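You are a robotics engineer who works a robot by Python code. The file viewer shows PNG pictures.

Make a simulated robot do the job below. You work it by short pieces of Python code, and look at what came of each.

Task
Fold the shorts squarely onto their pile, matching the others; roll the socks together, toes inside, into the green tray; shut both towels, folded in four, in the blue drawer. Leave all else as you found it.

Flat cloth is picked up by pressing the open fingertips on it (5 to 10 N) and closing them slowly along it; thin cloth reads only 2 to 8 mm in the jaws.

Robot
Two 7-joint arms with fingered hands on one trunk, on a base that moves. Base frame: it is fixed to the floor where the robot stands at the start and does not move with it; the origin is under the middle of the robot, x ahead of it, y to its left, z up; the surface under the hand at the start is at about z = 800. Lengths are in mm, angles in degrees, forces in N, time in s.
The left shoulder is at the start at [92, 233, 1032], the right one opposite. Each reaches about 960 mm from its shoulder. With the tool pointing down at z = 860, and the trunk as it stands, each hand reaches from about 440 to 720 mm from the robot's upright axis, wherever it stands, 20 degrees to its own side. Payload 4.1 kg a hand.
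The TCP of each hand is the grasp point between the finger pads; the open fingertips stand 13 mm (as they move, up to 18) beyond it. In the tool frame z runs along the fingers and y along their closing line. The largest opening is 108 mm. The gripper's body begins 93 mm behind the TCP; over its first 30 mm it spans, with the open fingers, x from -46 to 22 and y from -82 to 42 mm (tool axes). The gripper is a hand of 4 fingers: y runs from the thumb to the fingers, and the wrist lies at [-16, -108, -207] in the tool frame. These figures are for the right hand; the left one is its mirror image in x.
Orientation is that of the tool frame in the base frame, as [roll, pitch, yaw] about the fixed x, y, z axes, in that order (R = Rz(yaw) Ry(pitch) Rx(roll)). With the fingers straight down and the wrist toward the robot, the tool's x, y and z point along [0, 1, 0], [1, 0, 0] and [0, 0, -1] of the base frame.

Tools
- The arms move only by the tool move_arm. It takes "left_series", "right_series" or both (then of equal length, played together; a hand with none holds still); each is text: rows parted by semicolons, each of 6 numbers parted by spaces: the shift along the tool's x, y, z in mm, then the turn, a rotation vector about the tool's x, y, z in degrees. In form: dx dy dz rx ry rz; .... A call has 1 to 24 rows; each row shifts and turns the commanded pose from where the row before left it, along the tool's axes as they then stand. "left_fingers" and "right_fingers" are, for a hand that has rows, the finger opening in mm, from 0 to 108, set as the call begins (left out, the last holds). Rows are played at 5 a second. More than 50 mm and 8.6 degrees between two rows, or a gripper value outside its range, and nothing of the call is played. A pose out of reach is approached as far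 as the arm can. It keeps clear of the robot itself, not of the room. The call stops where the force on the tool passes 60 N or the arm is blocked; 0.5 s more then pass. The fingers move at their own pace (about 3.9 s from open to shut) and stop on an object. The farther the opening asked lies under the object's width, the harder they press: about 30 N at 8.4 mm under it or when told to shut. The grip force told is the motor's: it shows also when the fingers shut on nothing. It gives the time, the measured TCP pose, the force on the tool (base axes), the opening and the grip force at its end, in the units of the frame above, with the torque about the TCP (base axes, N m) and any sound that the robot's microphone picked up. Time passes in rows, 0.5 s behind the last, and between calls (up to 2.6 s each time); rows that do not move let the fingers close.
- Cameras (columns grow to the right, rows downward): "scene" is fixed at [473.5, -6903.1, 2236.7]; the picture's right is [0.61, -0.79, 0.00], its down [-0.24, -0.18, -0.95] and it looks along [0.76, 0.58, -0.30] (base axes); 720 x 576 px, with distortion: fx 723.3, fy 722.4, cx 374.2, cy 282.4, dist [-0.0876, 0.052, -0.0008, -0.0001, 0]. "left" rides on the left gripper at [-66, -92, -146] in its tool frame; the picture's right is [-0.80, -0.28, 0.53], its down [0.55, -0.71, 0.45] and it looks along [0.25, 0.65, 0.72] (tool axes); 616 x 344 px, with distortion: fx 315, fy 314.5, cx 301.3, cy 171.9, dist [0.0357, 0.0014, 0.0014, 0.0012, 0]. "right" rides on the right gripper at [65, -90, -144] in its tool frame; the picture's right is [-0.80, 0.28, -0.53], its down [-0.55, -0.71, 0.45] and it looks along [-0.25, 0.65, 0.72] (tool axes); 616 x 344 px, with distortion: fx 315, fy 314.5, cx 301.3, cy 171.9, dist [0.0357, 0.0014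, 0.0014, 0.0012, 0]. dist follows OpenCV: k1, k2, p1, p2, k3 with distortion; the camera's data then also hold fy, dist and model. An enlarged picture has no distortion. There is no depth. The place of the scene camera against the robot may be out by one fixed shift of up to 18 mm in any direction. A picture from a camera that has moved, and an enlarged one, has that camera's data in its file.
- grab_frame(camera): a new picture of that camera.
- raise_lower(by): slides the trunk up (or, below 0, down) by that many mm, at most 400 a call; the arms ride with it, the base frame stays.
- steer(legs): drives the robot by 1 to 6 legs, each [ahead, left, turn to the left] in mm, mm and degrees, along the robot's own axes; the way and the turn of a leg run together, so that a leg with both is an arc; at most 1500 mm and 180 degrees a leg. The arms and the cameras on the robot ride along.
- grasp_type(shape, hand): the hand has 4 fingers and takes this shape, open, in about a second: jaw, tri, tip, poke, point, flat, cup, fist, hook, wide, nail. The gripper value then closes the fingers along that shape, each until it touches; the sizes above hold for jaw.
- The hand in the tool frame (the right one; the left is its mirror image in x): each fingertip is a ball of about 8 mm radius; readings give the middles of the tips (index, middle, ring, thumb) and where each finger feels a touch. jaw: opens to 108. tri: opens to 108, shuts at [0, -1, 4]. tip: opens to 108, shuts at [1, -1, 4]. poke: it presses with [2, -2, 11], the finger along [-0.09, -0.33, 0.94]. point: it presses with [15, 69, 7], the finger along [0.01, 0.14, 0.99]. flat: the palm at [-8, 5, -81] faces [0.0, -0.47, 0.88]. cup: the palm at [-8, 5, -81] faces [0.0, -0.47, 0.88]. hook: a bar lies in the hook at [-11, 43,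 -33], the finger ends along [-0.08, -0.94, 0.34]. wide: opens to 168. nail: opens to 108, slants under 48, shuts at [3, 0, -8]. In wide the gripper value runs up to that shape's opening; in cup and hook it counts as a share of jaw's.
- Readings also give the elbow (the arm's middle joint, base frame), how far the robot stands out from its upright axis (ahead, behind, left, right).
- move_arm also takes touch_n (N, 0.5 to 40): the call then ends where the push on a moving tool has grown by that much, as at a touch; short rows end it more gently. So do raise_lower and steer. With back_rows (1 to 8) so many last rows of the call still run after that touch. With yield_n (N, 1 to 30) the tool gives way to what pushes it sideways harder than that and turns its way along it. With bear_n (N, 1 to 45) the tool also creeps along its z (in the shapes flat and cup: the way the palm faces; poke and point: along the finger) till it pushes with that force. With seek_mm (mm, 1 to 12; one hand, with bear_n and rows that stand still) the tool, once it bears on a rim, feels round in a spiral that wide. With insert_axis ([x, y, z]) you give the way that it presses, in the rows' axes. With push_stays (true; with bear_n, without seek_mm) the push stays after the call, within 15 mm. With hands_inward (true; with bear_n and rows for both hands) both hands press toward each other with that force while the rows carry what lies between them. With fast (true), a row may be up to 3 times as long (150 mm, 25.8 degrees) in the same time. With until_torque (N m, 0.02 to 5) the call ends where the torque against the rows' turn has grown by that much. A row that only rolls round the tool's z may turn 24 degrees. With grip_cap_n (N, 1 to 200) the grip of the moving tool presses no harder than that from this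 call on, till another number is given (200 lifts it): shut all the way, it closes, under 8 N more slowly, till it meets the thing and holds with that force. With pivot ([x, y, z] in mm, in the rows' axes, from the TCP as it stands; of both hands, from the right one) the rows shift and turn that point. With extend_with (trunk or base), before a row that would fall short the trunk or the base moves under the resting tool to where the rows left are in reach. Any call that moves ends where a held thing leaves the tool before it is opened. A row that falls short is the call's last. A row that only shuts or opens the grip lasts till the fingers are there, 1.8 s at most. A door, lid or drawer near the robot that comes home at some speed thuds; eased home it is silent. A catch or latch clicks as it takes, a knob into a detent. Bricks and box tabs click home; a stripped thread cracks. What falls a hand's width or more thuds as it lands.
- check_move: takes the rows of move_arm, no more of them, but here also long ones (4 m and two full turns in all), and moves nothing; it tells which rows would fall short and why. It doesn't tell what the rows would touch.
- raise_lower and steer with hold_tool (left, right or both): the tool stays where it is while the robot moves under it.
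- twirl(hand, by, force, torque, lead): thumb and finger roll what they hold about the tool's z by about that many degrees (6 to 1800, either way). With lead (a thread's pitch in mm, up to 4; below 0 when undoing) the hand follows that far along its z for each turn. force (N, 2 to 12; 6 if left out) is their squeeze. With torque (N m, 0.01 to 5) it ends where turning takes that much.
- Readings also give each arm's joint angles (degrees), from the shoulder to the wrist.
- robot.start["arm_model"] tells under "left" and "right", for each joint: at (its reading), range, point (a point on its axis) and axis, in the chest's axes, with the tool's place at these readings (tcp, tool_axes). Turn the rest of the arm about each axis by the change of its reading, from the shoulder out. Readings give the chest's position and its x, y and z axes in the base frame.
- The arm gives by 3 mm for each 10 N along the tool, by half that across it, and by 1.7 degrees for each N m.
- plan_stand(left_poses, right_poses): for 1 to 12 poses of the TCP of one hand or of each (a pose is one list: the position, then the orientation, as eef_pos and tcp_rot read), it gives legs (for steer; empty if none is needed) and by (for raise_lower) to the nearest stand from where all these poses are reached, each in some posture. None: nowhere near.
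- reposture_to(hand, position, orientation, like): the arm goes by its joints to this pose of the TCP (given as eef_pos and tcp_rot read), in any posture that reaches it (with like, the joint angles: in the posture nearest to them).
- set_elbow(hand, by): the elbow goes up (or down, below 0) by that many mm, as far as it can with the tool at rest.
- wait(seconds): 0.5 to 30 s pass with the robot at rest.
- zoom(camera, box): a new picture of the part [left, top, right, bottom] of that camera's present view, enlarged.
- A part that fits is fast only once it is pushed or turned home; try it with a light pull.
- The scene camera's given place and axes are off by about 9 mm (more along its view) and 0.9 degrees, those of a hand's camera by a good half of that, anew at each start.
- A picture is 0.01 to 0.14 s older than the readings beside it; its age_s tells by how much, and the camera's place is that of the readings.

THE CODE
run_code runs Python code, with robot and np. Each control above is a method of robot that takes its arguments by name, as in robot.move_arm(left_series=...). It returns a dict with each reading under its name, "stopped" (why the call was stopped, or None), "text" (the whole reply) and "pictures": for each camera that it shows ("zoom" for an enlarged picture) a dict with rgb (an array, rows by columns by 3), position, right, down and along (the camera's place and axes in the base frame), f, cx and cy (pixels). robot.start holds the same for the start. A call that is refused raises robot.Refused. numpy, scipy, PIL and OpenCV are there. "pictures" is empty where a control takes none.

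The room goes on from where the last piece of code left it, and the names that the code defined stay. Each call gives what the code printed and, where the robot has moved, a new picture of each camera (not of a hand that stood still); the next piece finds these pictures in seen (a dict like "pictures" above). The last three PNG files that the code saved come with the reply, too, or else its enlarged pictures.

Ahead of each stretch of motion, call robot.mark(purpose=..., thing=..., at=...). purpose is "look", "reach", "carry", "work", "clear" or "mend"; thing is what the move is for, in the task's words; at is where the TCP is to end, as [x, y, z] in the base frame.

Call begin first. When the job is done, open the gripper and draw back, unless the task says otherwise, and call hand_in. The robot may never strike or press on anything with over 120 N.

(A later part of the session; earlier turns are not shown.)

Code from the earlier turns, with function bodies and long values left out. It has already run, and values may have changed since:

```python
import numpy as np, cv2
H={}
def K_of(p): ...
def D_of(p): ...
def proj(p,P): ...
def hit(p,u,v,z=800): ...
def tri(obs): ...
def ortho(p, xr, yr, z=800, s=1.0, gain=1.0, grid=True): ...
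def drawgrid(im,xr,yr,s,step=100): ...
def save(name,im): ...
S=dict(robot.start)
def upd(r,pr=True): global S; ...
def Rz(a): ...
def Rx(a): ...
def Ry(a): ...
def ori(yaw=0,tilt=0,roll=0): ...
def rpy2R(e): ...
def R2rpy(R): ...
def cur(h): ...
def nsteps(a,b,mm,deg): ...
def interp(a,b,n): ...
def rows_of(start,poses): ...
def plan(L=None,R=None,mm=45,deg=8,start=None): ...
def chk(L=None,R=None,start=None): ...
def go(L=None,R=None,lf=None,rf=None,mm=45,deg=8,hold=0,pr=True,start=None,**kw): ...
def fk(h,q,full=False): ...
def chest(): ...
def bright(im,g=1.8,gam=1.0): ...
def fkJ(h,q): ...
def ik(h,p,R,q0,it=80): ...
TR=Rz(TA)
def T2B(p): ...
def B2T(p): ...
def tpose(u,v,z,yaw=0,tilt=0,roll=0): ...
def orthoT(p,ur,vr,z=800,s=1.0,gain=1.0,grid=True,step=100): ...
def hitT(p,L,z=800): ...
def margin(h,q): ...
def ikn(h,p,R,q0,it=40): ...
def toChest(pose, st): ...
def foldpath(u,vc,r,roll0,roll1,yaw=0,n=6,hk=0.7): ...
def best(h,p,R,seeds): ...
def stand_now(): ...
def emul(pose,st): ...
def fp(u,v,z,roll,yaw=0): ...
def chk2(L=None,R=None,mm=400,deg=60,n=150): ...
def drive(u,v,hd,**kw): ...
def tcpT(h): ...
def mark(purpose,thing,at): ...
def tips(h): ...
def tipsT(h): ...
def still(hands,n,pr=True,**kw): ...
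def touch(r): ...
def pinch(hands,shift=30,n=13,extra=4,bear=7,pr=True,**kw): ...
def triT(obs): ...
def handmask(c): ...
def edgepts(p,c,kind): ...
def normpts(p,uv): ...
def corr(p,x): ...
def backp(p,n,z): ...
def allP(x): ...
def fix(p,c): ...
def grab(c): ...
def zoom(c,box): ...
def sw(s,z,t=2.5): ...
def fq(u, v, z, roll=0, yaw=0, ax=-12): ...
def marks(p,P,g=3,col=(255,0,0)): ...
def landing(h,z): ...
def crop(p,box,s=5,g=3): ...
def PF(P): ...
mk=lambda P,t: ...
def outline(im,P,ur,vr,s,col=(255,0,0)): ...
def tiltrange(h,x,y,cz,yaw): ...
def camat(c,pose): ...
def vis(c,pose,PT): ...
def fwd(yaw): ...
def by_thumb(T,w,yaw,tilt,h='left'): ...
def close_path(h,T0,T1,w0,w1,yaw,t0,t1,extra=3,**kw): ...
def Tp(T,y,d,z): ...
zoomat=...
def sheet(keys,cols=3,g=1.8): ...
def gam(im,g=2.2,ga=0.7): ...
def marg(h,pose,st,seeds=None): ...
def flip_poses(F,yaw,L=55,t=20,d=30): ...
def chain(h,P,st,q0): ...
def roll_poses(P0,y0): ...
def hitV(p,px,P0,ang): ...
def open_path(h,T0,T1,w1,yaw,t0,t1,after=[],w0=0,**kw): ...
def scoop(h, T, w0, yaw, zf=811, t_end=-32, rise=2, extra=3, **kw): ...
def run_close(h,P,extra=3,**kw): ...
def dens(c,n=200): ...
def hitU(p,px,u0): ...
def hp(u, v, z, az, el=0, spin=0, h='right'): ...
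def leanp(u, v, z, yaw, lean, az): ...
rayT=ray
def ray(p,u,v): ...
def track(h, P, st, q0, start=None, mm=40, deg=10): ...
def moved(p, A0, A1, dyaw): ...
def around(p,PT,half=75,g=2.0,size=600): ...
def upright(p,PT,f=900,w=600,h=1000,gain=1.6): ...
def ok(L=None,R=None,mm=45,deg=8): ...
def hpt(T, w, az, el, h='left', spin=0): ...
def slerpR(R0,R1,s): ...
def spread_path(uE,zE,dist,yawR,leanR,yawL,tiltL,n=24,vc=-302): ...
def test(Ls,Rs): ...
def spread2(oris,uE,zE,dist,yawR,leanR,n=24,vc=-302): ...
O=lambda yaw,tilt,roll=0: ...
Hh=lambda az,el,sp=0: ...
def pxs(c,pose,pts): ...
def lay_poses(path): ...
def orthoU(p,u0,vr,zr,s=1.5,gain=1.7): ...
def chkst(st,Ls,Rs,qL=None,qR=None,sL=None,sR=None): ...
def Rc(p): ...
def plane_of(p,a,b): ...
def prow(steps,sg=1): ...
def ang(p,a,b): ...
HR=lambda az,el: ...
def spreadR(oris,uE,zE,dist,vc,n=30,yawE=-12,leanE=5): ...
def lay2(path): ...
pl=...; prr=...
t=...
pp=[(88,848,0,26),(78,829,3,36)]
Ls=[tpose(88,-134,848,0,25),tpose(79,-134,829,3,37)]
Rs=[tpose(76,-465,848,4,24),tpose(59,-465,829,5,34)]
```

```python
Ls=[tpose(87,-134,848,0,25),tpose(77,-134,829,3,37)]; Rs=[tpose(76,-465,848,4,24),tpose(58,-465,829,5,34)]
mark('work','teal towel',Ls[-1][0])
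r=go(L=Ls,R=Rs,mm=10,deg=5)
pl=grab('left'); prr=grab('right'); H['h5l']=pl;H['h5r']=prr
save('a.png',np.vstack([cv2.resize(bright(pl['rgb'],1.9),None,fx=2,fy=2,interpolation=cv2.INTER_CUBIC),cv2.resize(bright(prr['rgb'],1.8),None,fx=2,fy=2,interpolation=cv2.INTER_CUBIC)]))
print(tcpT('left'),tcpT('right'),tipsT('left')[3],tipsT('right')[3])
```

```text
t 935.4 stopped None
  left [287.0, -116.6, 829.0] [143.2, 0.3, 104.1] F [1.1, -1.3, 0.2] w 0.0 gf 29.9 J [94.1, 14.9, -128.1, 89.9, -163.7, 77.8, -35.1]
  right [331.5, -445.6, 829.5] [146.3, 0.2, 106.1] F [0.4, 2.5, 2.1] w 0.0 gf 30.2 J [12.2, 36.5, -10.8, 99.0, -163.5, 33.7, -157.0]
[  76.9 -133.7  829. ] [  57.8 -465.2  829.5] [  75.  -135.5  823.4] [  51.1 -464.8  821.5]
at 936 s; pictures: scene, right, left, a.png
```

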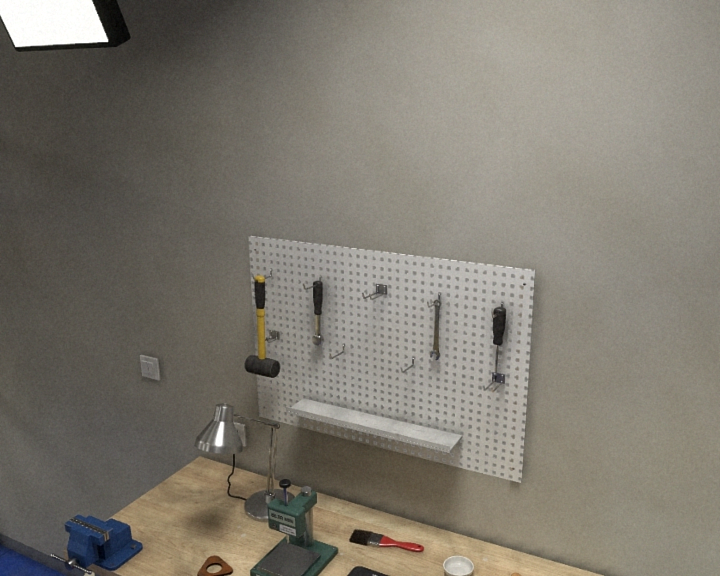

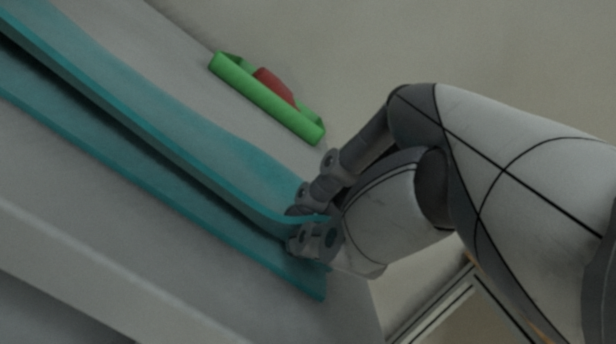

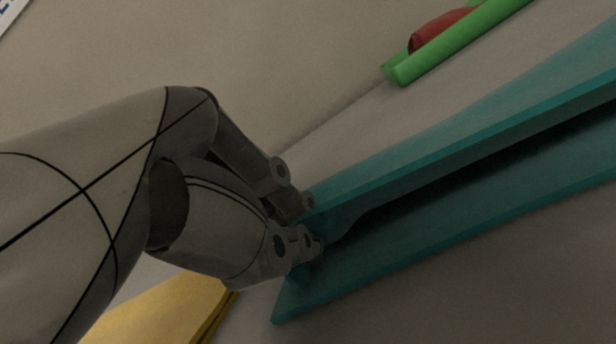

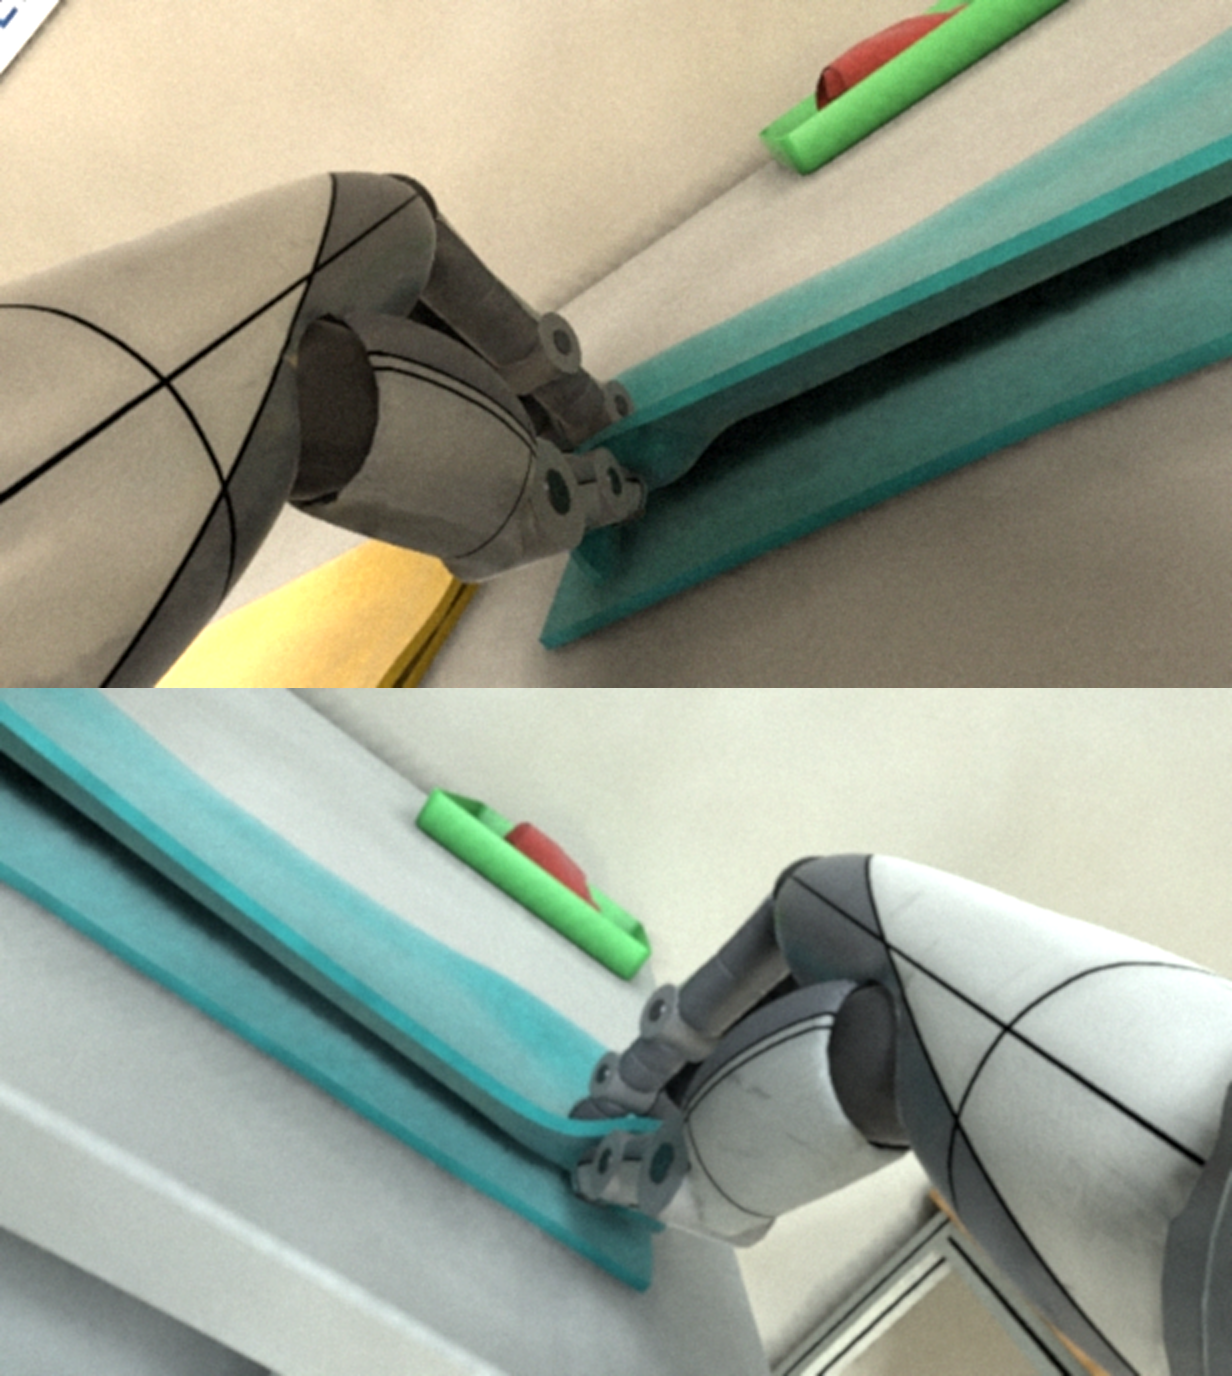

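```python
print(hitT(pl,((272,321),(450,243)),803),hitT(prr,((323,298),(100,158)),803))
def thumb_now(h):
    pc,Rm=cur(h); return B2T(pc+Rm@np.array([2 if h=='left' else -2,-8,3.3]))
TL_,TR_=thumb_now('left'),thumb_now('right'); b=np.array([1.,0,0])
def rel(h,T0,y,t0,back):
    P=[by_thumb(T0+[0,0,0.2*i],5*i,y,t0-0.3*i,h) for i in range(1,6)]
    P+=[by_thumb(T0-b*8+[0,0,1.5],25,y,t0-3,h),by_thumb(T0-b*(back*0.55)+[0,0,3],25,y,t0-7,h),by_thumb(T0-b*back+[0,0,7],25,y,t0-12,h),by_thumb(T0-b*(back+6)+[0,0,32],25,y,t0-20,h)]
    return P
Ls=rel('left',TL_,3,37,40)+[tpose(50,-120,900,0,8)]; Rs=rel('right',TR_,5,34,34)+[tpose(45,-450,900,-12,5)]
print(test(Ls,Rs))
```

```text
[[  54.   -99.3  803. ]
 [  45.9 -202.5  803. ]] [[  38.4 -495.4  803. ]
 [  36.7 -353.   803. ]]
every row is in reach
at 936 s; pictures: scene
```

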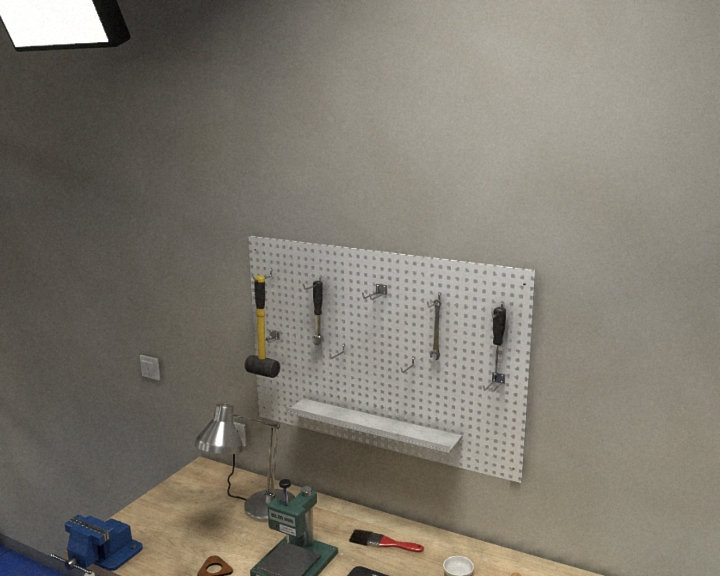

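```python
Ls[-1]=tpose(30,-90,935,-15,5); Rs[-1]=tpose(45,-440,930,-15,3)
t=test(Ls,Rs); print(t)
mark('clear','teal towel',Rs[-1][0])
r=go(L=Ls,R=Rs,lf=25,rf=25,mm=25,deg=8)
pl=grab('left'); prr=grab('right'); H['h6l']=pl;H['h6r']=prr
save('b.png',np.vstack([orthoT(pl,(-20,280),(-570,-60),z=810,s=2,gain=1.9,step=50),orthoT(prr,(-20,280),(-570,-60),z=810,s=2,gain=1.8,step=50)]))
print(tcpT('left'),tcpT('right'))
```

```text
every row is in reach
t 938.7 stopped None
  left [232.9, -83.1, 934.9] [174.9, -0.3, 85.8] F [1.6, 1.4, -0.6] w 25.5 gf 0.1 J [112.4, 39.2, -127.2, 99.0, -130.0, 30.1, -79.0]
  right [313.8, -422.9, 930.2] [177.1, -0.2, 86.0] F [1.4, -0.4, 0.1] w 24.9 gf 0.2 J [39.5, 44.2, -22.0, 101.4, -151.2, 89.6, -132.8]
[ 30.2 -90.5 934.9] [  44.8 -439.5  930.2]
at 939 s; pictures: scene, right, left, b.png
```

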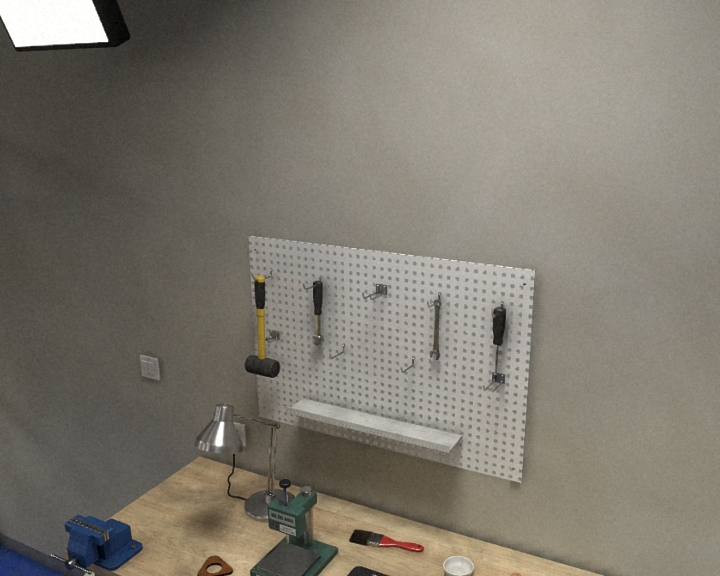

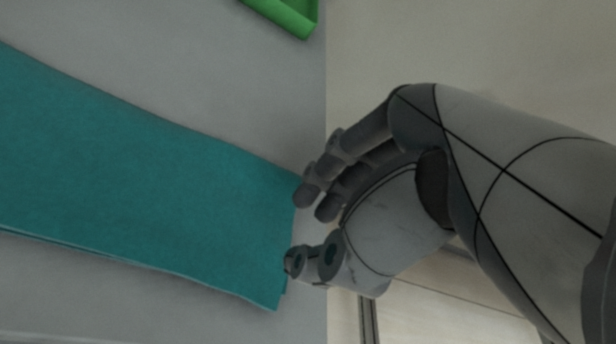

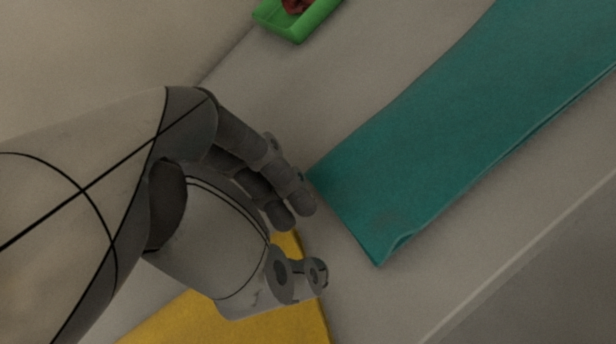

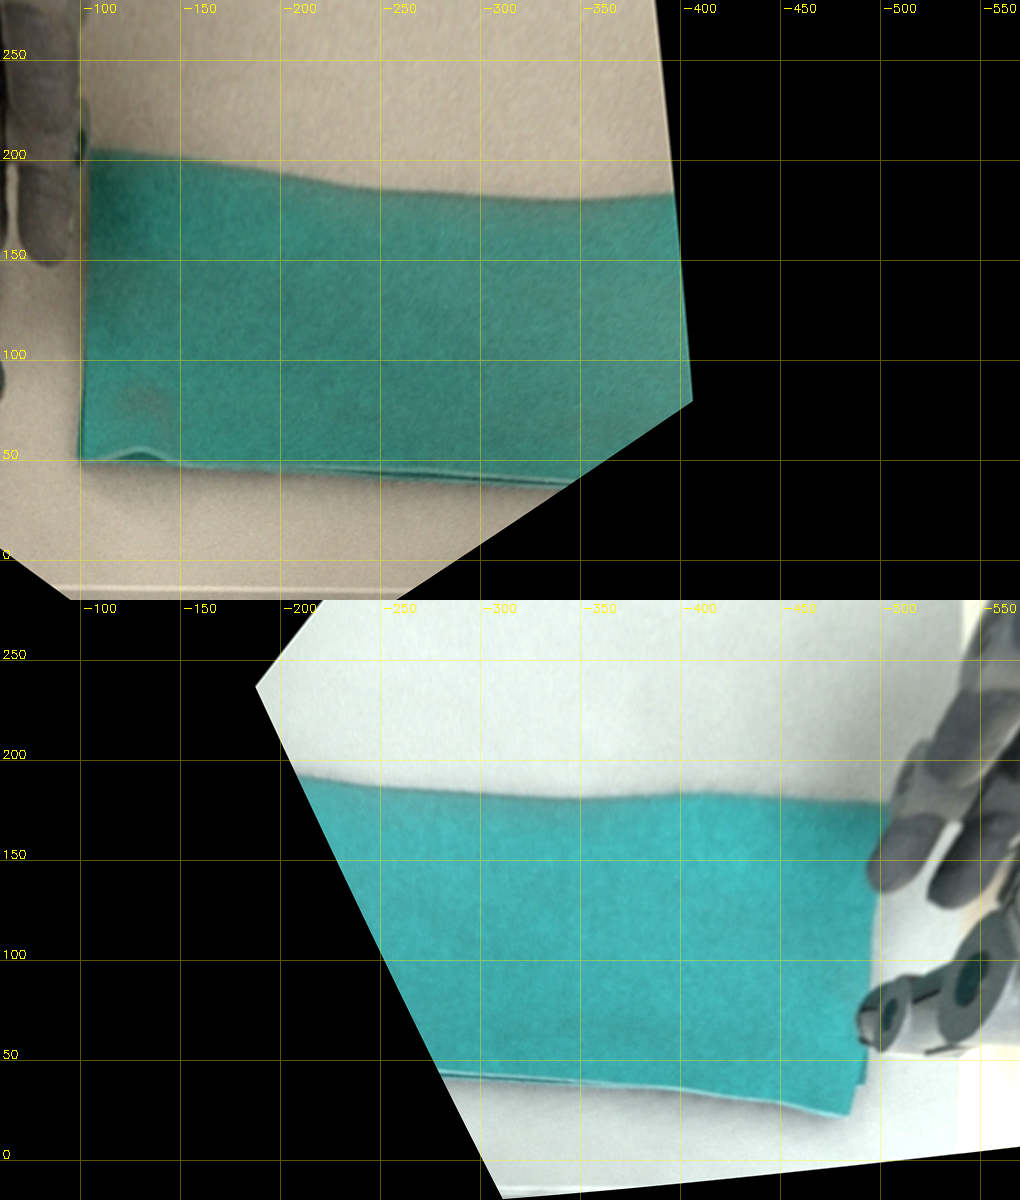

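```python
Ct=np.array([111,-298.5]); yt=-92.9
pts=[(38,-265,820),(38,-265,900),(38,-265,980),(-225,-390,635),(-225,-215,660),(-300,-390,800)]
for pose in ((-60,20,940,-25,0,-20),(-60,20,940,-30,5,-28),(-100,30,930,-30,8,-28),(-120,20,920,-30,12,-30)):
    print(pose,pxs('left',tpose(*pose),pts),ok(L=[tpose(*pose)]))
PR=[tpose(80,-370,900,-55,2),tpose(*Ct,840,yt,0)]
chk2(R=PR+[tpose(*Ct,817,yt,0),tpose(*Ct,1000,yt,0)],mm=60,deg=10,n=250)
print(stand_now())
```

```text
(-60, 20, 940, -25, 0, -20) [(432, 81), (438, 20), '-', '-', (607, 296), '-'] True
(-60, 20, 940, -30, 5, -28) [(399, 115), (406, 61), '-', (593, 233), (562, 315), '-'] True
(-100, 30, 930, -30, 8, -28) [(381, 108), (383, 55), '-', (572, 221), (538, 295), '-'] True
(-120, 20, 920, -30, 12, -30) [(364, 119), (364, 67), (365, 2), (556, 234), (521, 305), '-'] True
    14 rows: every row is in reach
(np.float64(-631.6118445477293), np.float64(-182.94397455782766), 0.0, 1219.4)
at 939 s; pictures: scene
```

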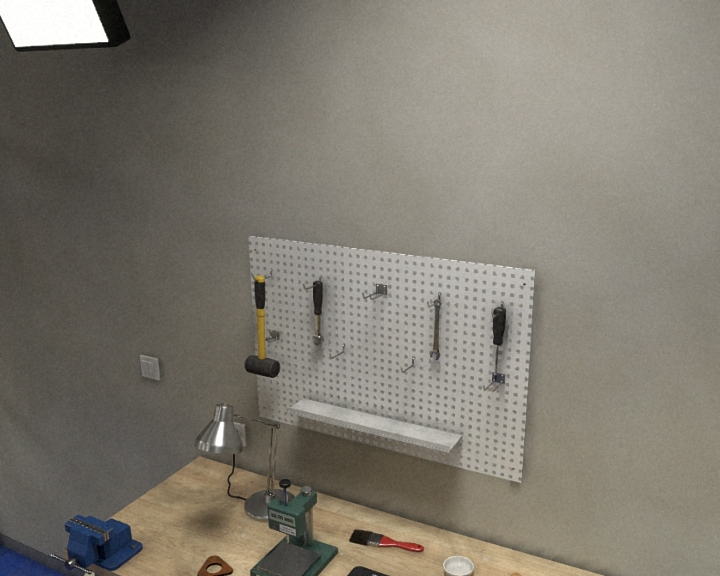

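```python
qR=S['right_joint angles']; st0=stand_now()
PRall=[tpose(80,-370,900,-55,2),tpose(*Ct,817,yt,0),tpose(*Ct,1000,yt,0),tpose(-220,-380,980,-90,0),tpose(-220,-390,810,-90,5),tpose(-220,-250,680,-90,22),tpose(-220,-235,660,-90,30),tpose(-220,-180,670,-90,25)]
for zc in (1220,1140,1060):
    print(zc,track('right',PRall,(st0[0],st0[1],0,zc),qR,start=cur('right')))
chk2(R=PRall,mm=130,deg=20,n=300)
```

```text
1220 ([15, 6, 12, 15, 24, 15, 7, 6], [69, -17, -122, 39, -95, 108, -12])
1140 ([16, 17, 12, 15, 21, 17, 10, 10], [85, -13, -125, 57, -79, 105, -5])
1060 ([13, 15, 8, 12, 21, 19, 12, 13], [99, -10, -125, 70, -68, 102, -3])
    16 rows: every row is in reach
at 939 s; pictures: scene
```

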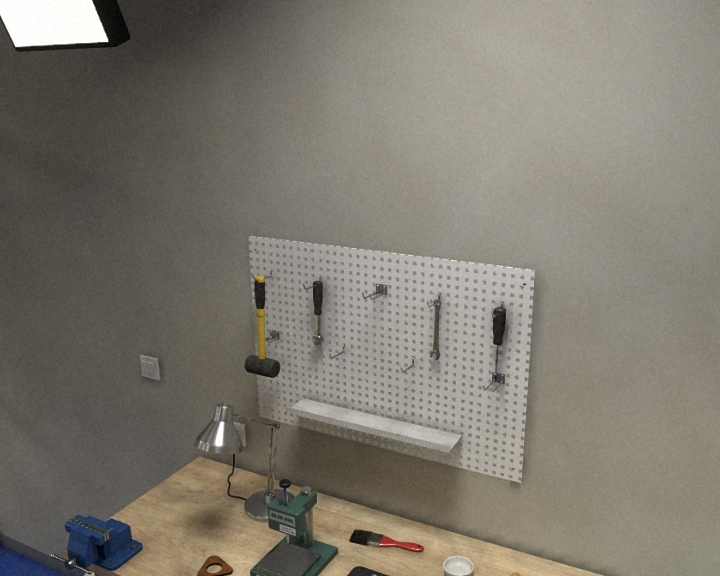

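```python
PL=[tpose(-40,-25,935,-22,8,-15),tpose(-110,40,925,-30,10,-29)]; PR=[tpose(80,-370,900,-55,2),tpose(*Ct,840,yt,0)]
mark('reach','teal towel',T2B([*Ct,817]))
if ok(L=PL,R=PR):
    r=go(L=PL,R=PR,rf=90,mm=30,deg=7)
    print(tcpT('right'),tipsT('right'),S['right_grip_width'])
    r=go(R=[tpose(*Ct,823,yt,0)],mm=10,deg=8,pr=False)
    r=still(['right'],6,bear_n=7)
    print(tcpT('right'),tipsT('right'))
    r=pinch(['right'],shift=42,n=17,extra=4,bear=7)
    print(tcpT('right'),tipsT('right'))
    z1=zoomat('right',tcpT('right'),130); z2=zoomat('left',tcpT('right')+[-30,0,10],70)
    save('a.png',np.vstack([cv2.resize(bright(z1['rgb'],1.8),None,fx=2,fy=2),cv2.resize(bright(z2['rgb'],1.9),None,fx=2,fy=2)]))
```

```text
t 942.4 stopped None
  left [70.6, 18.7, 924.4] [168.8, 28.9, 65.7] F [0.9, 1.0, -0.4] w 25.5 gf 0.0 J [96.5, 76.3, -126.0, 110.7, -146.7, -12.9, -90.1]
  right [352.5, -271.4, 839.5] [179.8, 0.0, 8.3] F [0.8, 0.7, 0.6] w 89.6 gf 0.2 J [75.9, 9.6, -59.7, 25.6, -141.7, 101.2, -59.9]
[ 111.7 -298.2  839.5] [[ 118.  -350.4  834.6]
 [  98.9 -350.2  835.8]
 [  81.8 -349.4  839. ]
 [ 108.4 -245.   835.7]] 89.6
t 945.4 stopped None
  left [70.2, 19.1, 924.4] [168.8, 28.9, 65.7] F [1.2, 1.5, -0.9] w 25.5 gf 0.1 J [96.4, 76.3, -126.0, 110.6, -146.8, -13.0, -90.1]
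  right [352.1, -272.3, 818.3] [179.9, -0.1, 7.8] F [-0.3, 0.9, 5.4] w 91.0 gf 0.0 J [75.6, 7.1, -59.5, 19.8, -142.5, 97.5, -60.6]
[ 111.1 -299.   818.3] [[ 117.  -351.2  813.3]
 [  98.8 -350.3  813.8]
 [  80.8 -350.   817.6]
 [ 108.3 -245.8  814.6]]
t 947.9 stopped None
  left [70.2, 19.1, 924.5] [168.8, 28.9, 65.7] F [0.4, 0.8, -1.5] w 25.5 gf 0.1 J [96.5, 76.3, -126.0, 110.6, -146.7, -13.0, -90.1]
  right [349.8, -251.9, 818.2] [-180.0, -0.3, 8.0] F [0.4, -1.8, 7.9] w 42.3 gf 0.0 J [79.7, -0.7, -55.8, 4.0, -145.6, 91.4, -64.7]
[ 112.7 -278.5  818.2] [[ 119.5 -308.1  814.2]
 [ 101.4 -304.6  813.9]
 [  83.7 -295.1  817.2]
 [ 111.1 -248.3  815.7]]
at 949 s; pictures: scene, right, left, a.png
```

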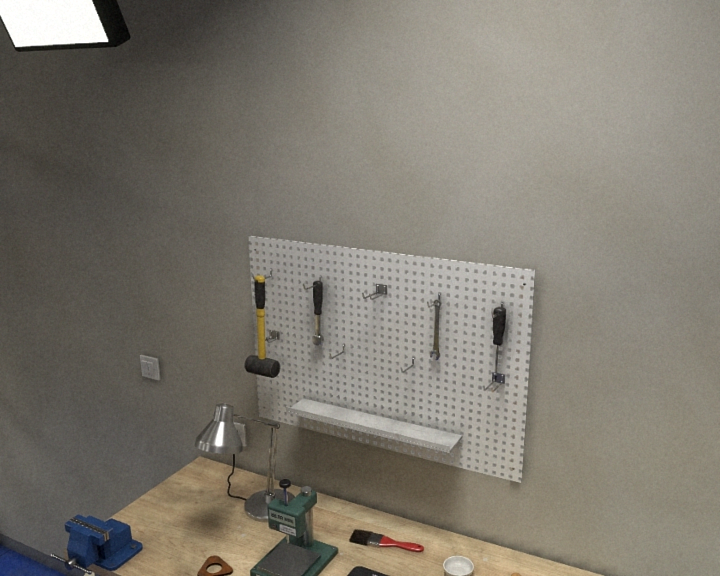

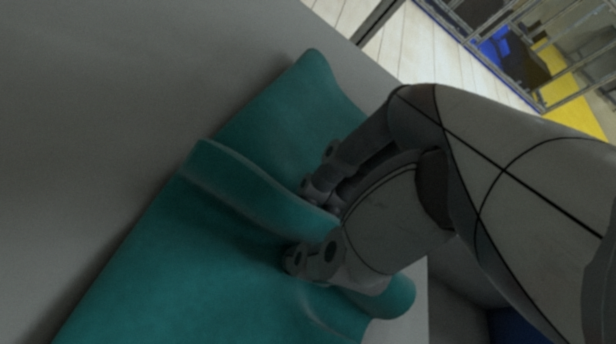

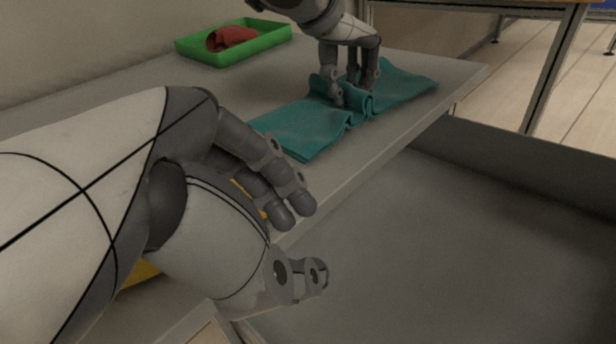

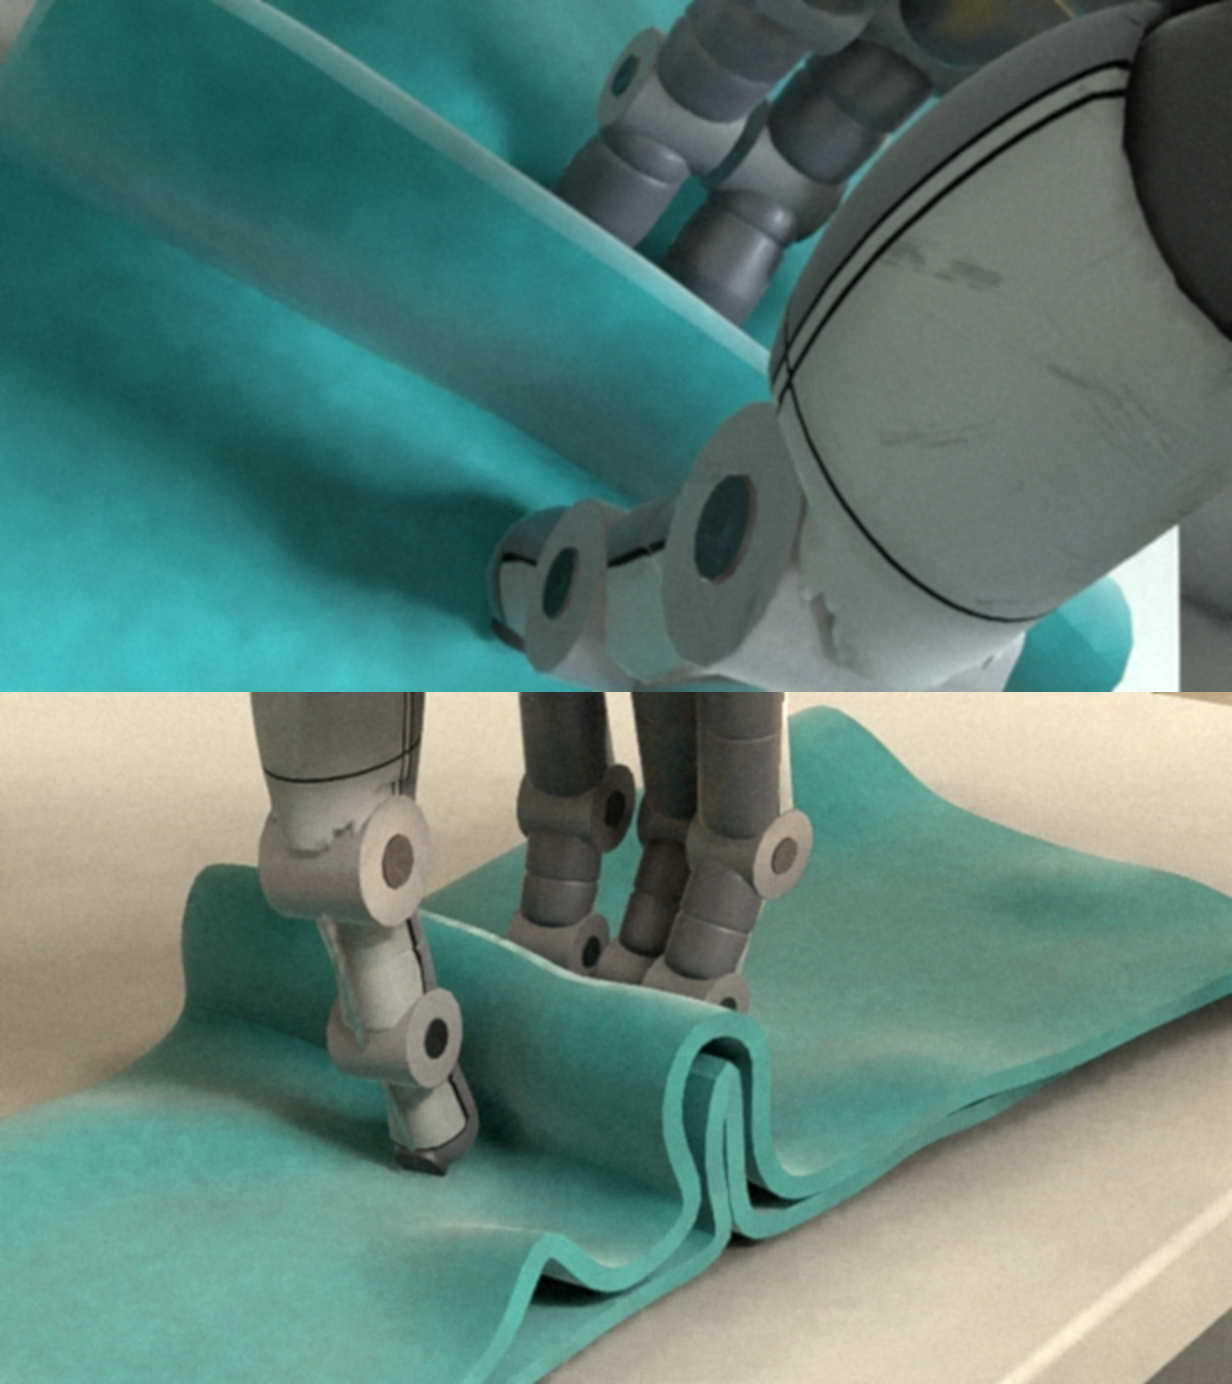

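```python
print([l for l in r['text'].split('\n') if 'reach' in l or 'stop' in l or 'bear' in l or 'push' in l])
mark('reach','teal towel',T2B([113,-262,818]))
r=upd(robot.raise_lower(by=-110,hold_tool='both'))
print(tcpT('right'),tipsT('right'),S['right_grip_width'],stand_now())
z2=zoomat('left',tcpT('right')+[-30,0,10],70)
save('a.png',cv2.resize(bright(z2['rgb'],1.9),None,fx=2,fy=2))
```

```text
['right hand out of reach, approached as far as the arm can: row 9 (row 9: joint 5 at its end (1 is at the shoulder); short by 2.0 mm and 0.0 degrees)']
t 952.3 stopped None
  left [70.7, 19.0, 924.4] [168.8, 28.9, 65.7] F [1.8, 1.5, -0.9] w 25.5 gf 0.1 J [124.4, 76.7, -144.7, 115.7, -150.0, -16.9, -75.3]
  right [349.0, -251.8, 820.8] [-179.9, -0.3, 8.0] F [2.8, 0.8, 7.7] w 0.0 gf 29.7 J [77.6, 11.5, -44.6, 35.9, -154.0, 114.4, -62.6]
[ 112.  -278.3  820.8] [[ 121.2 -283.   815.7]
 [  97.  -283.5  815.7]
 [  84.6 -277.5  820.1]
 [ 112.3 -261.4  817.4]] 0.0 (np.float64(-631.6118445477293), np.float64(-182.94397455782766), 0.0, 1111.2)
at 952 s; pictures: scene, right, a.png
```

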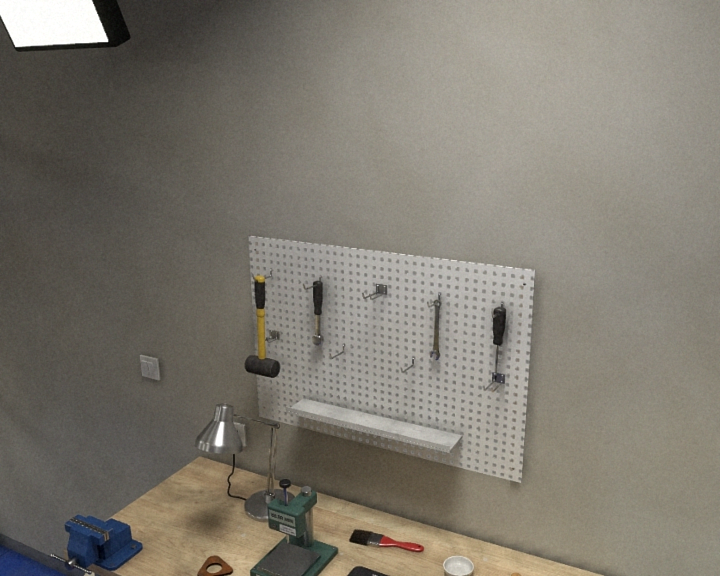

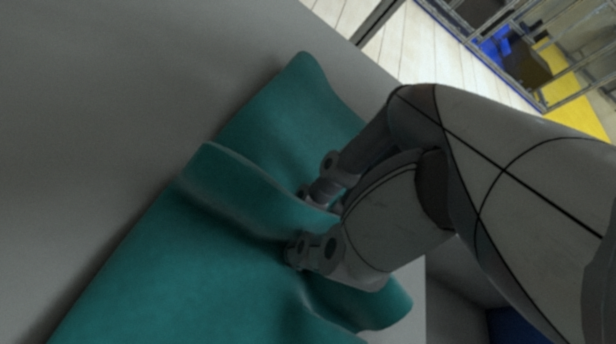

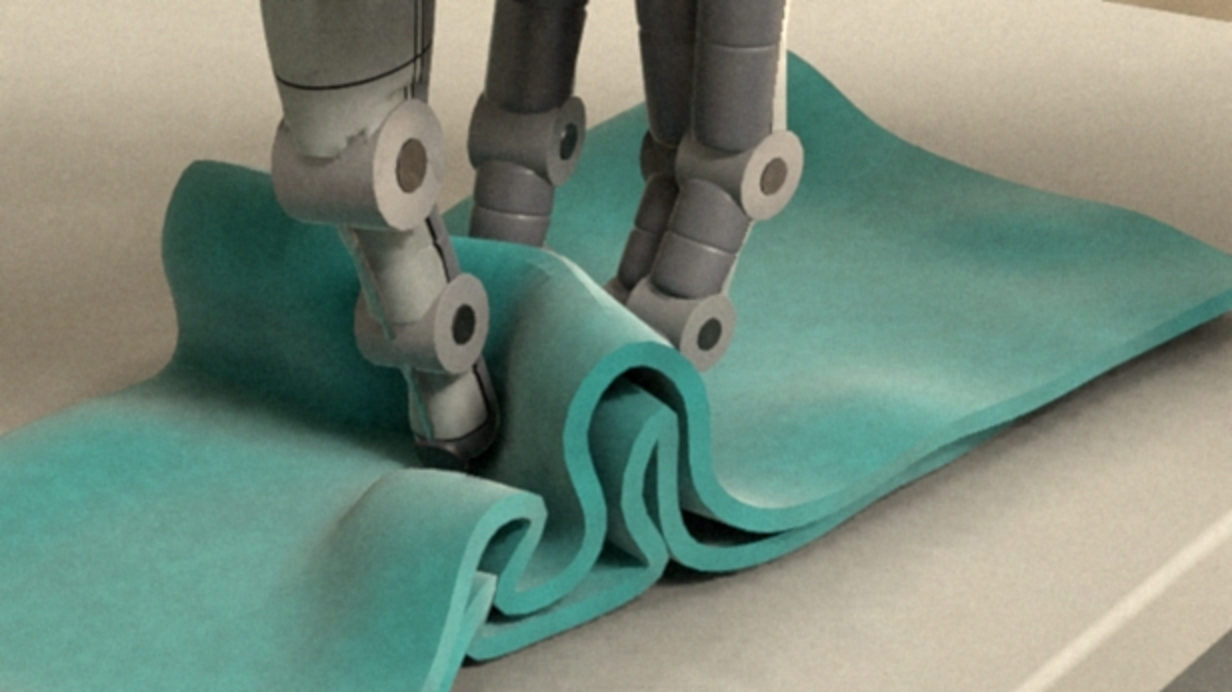

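```python
tc=tcpT('right')
PRall=[tpose(tc[0]-2,tc[1],868,yt,0),tpose(105,-282,930,yt,0),tpose(90,-290,995,yt,0),tpose(-30,-330,1000,-92,0),tpose(-160,-370,960,-91,0),tpose(-220,-385,860,-90,0),tpose(-220,-385,810,-90,5),tpose(-220,-250,680,-90,22),tpose(-220,-235,660,-90,30),tpose(-220,-180,670,-90,25)]
rr=chk2(R=PRall,mm=130,deg=20,n=300)
if ok(R=PRall[:1],mm=12):
    mark('carry','teal towel',PRall[5][0])
    r=go(R=PRall[:1],mm=12,deg=8)
    z2=zoomat('left',[70,-280,835],80)
    save('a.png',cv2.resize(bright(z2['rgb'],1.9),None,fx=2,fy=2))
```

```text
12 rows: every row is in reach
t 953.6 stopped None
  left [70.9, 18.8, 924.3] [168.8, 28.9, 65.7] F [1.3, 1.2, -0.3] w 25.5 gf 0.1 J [124.5, 76.7, -144.7, 115.7, -150.0, -16.9, -75.3]
  right [346.0, -253.7, 864.0] [180.0, 0.3, 8.0] F [0.7, -0.2, -0.1] w 0.0 gf 30.5 J [83.2, 15.2, -55.6, 37.3, -139.6, 115.9, -60.3]
at 954 s; pictures: scene, right, a.png
```

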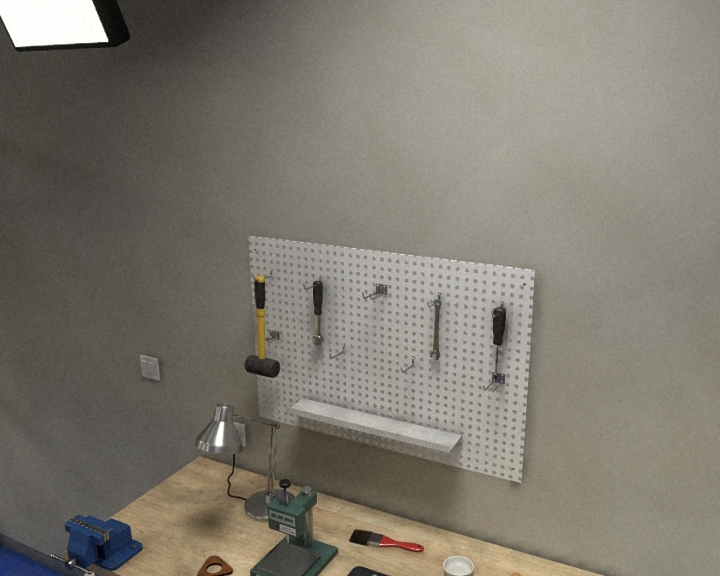

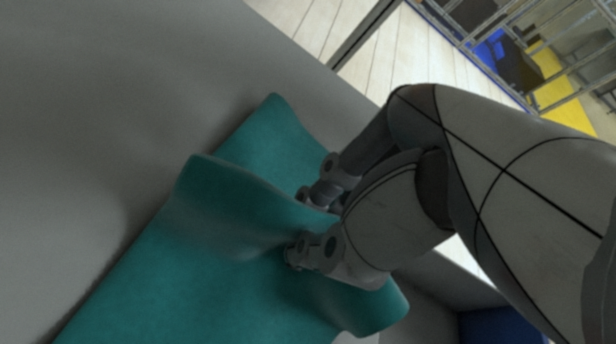

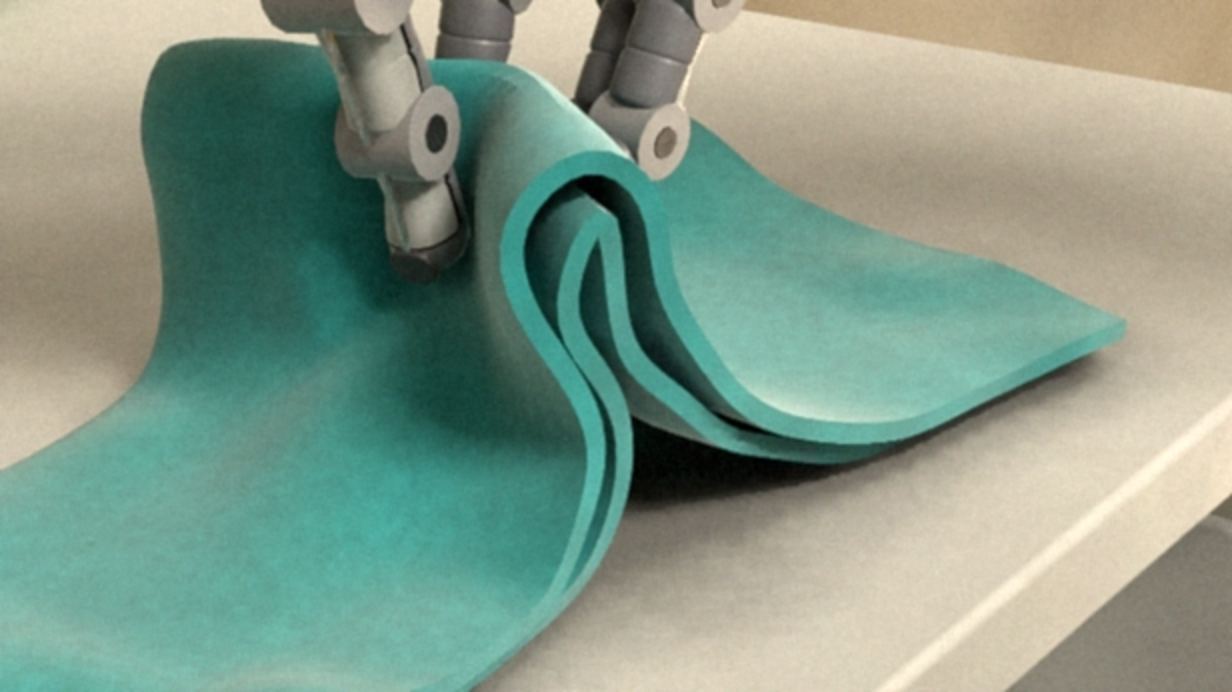

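```python
r=go(R=PRall[1:3],mm=16,deg=8)
z2=zoomat('left',[80,-290,900],110); H['k1z']=z2
save('a.png',cv2.resize(bright(z2['rgb'],1.9),None,fx=2,fy=2))
print(tcpT('right'))
```

```text
t 956.9 stopped None
  left [71.2, 19.0, 923.8] [168.8, 28.9, 65.7] F [2.0, 1.4, -0.5] w 25.5 gf 0.3 J [124.2, 76.8, -144.5, 115.7, -150.0, -16.8, -75.5]
  right [331.1, -266.8, 993.4] [179.9, 0.3, 8.0] F [0.1, -0.1, -0.5] w 0.0 gf 29.9 J [100.8, 24.6, -83.9, 43.1, -104.3, 115.5, -56.2]
[  91.5 -289.6  993.4]
at 958 s; pictures: scene, right, a.png
```

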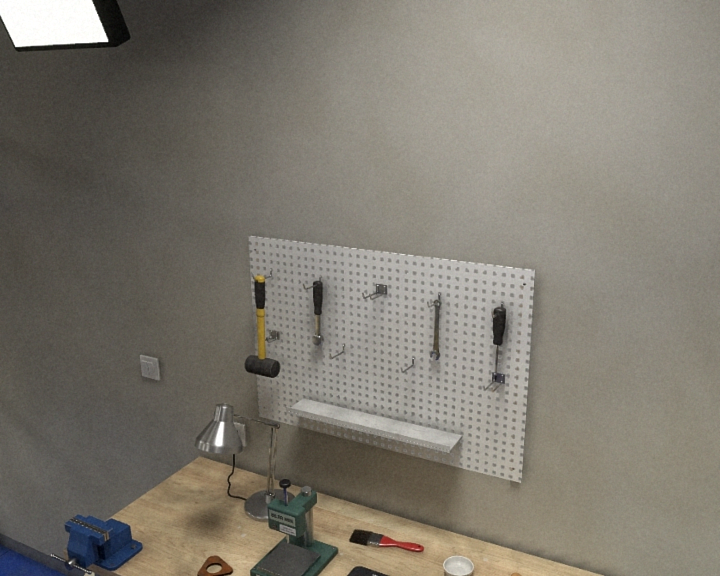

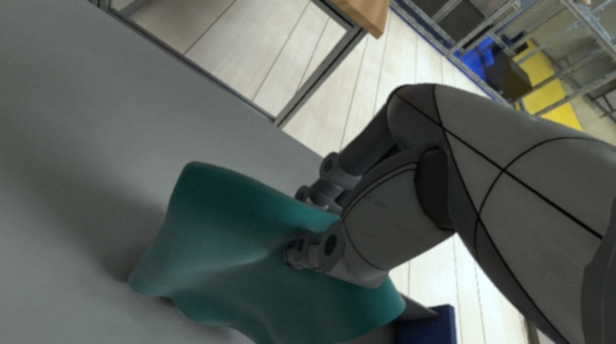

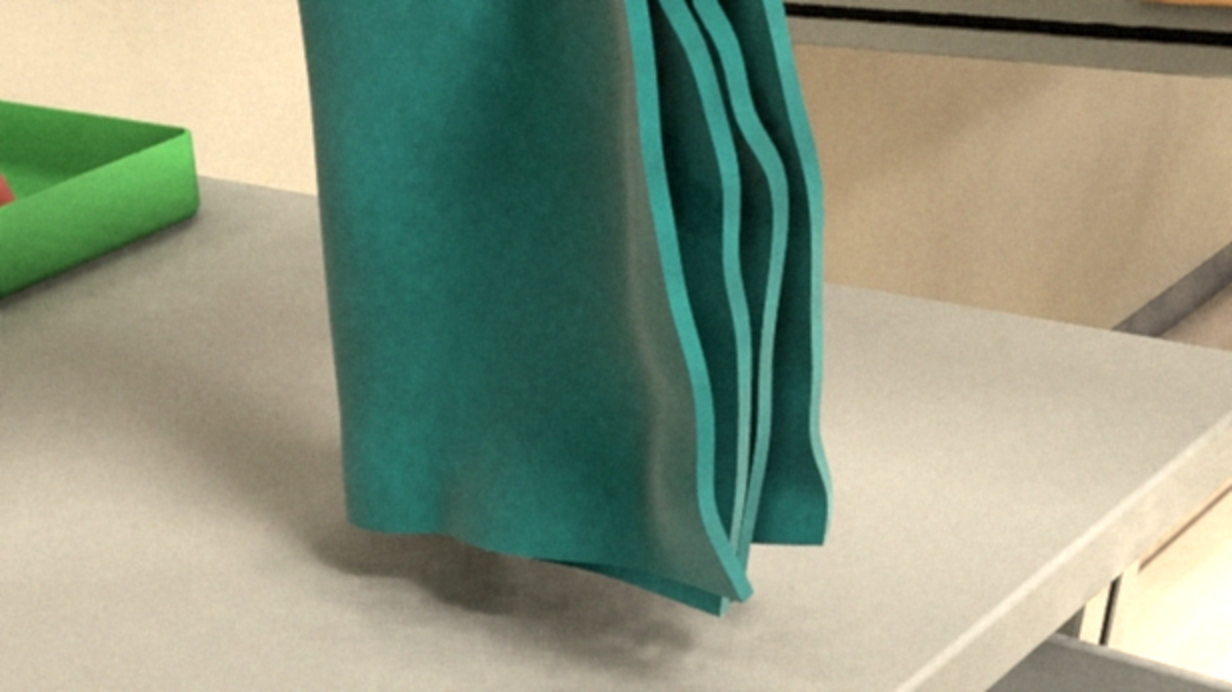

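```python
PR=[tpose(-30,-325,1000,-92,0),tpose(-150,-358,960,-91,0),tpose(-205,-372,885,-90,0),tpose(-212,-375,825,-90,2)]
if ok(R=PR):
    mark('carry','teal towel',PR[-1][0])
    r=go(R=PR,mm=22,deg=8,hold=2)
    z2=zoomat('left',[-212,-375,720],90); H['k2z']=z2; prr=grab('right'); H['k2r']=prr; pl=grab('left'); H['k2l']=pl
    save('a.png',cv2.resize(bright(z2['rgb'],2.2),None,fx=2,fy=2))
    print(tcpT('right'),B2T(pl['position']))
```

```text
t 964.7 stopped None
  left [71.0, 18.9, 923.9] [168.8, 28.9, 65.7] F [1.8, 1.2, -0.9] w 25.5 gf 0.2 J [124.1, 76.7, -144.5, 115.6, -150.0, -17.0, -75.4]
  right [50.4, -407.9, 823.7] [178.2, -0.2, 11.1] F [0.1, 0.1, 0.1] w 0.0 gf 30.6 J [102.0, 41.0, -113.8, 118.5, -88.6, 89.9, 2.3]
[-210.9 -374.5  823.7] [-205.14491649  111.0796757  1066.21622509]
at 966 s; pictures: scene, right, a.png
```

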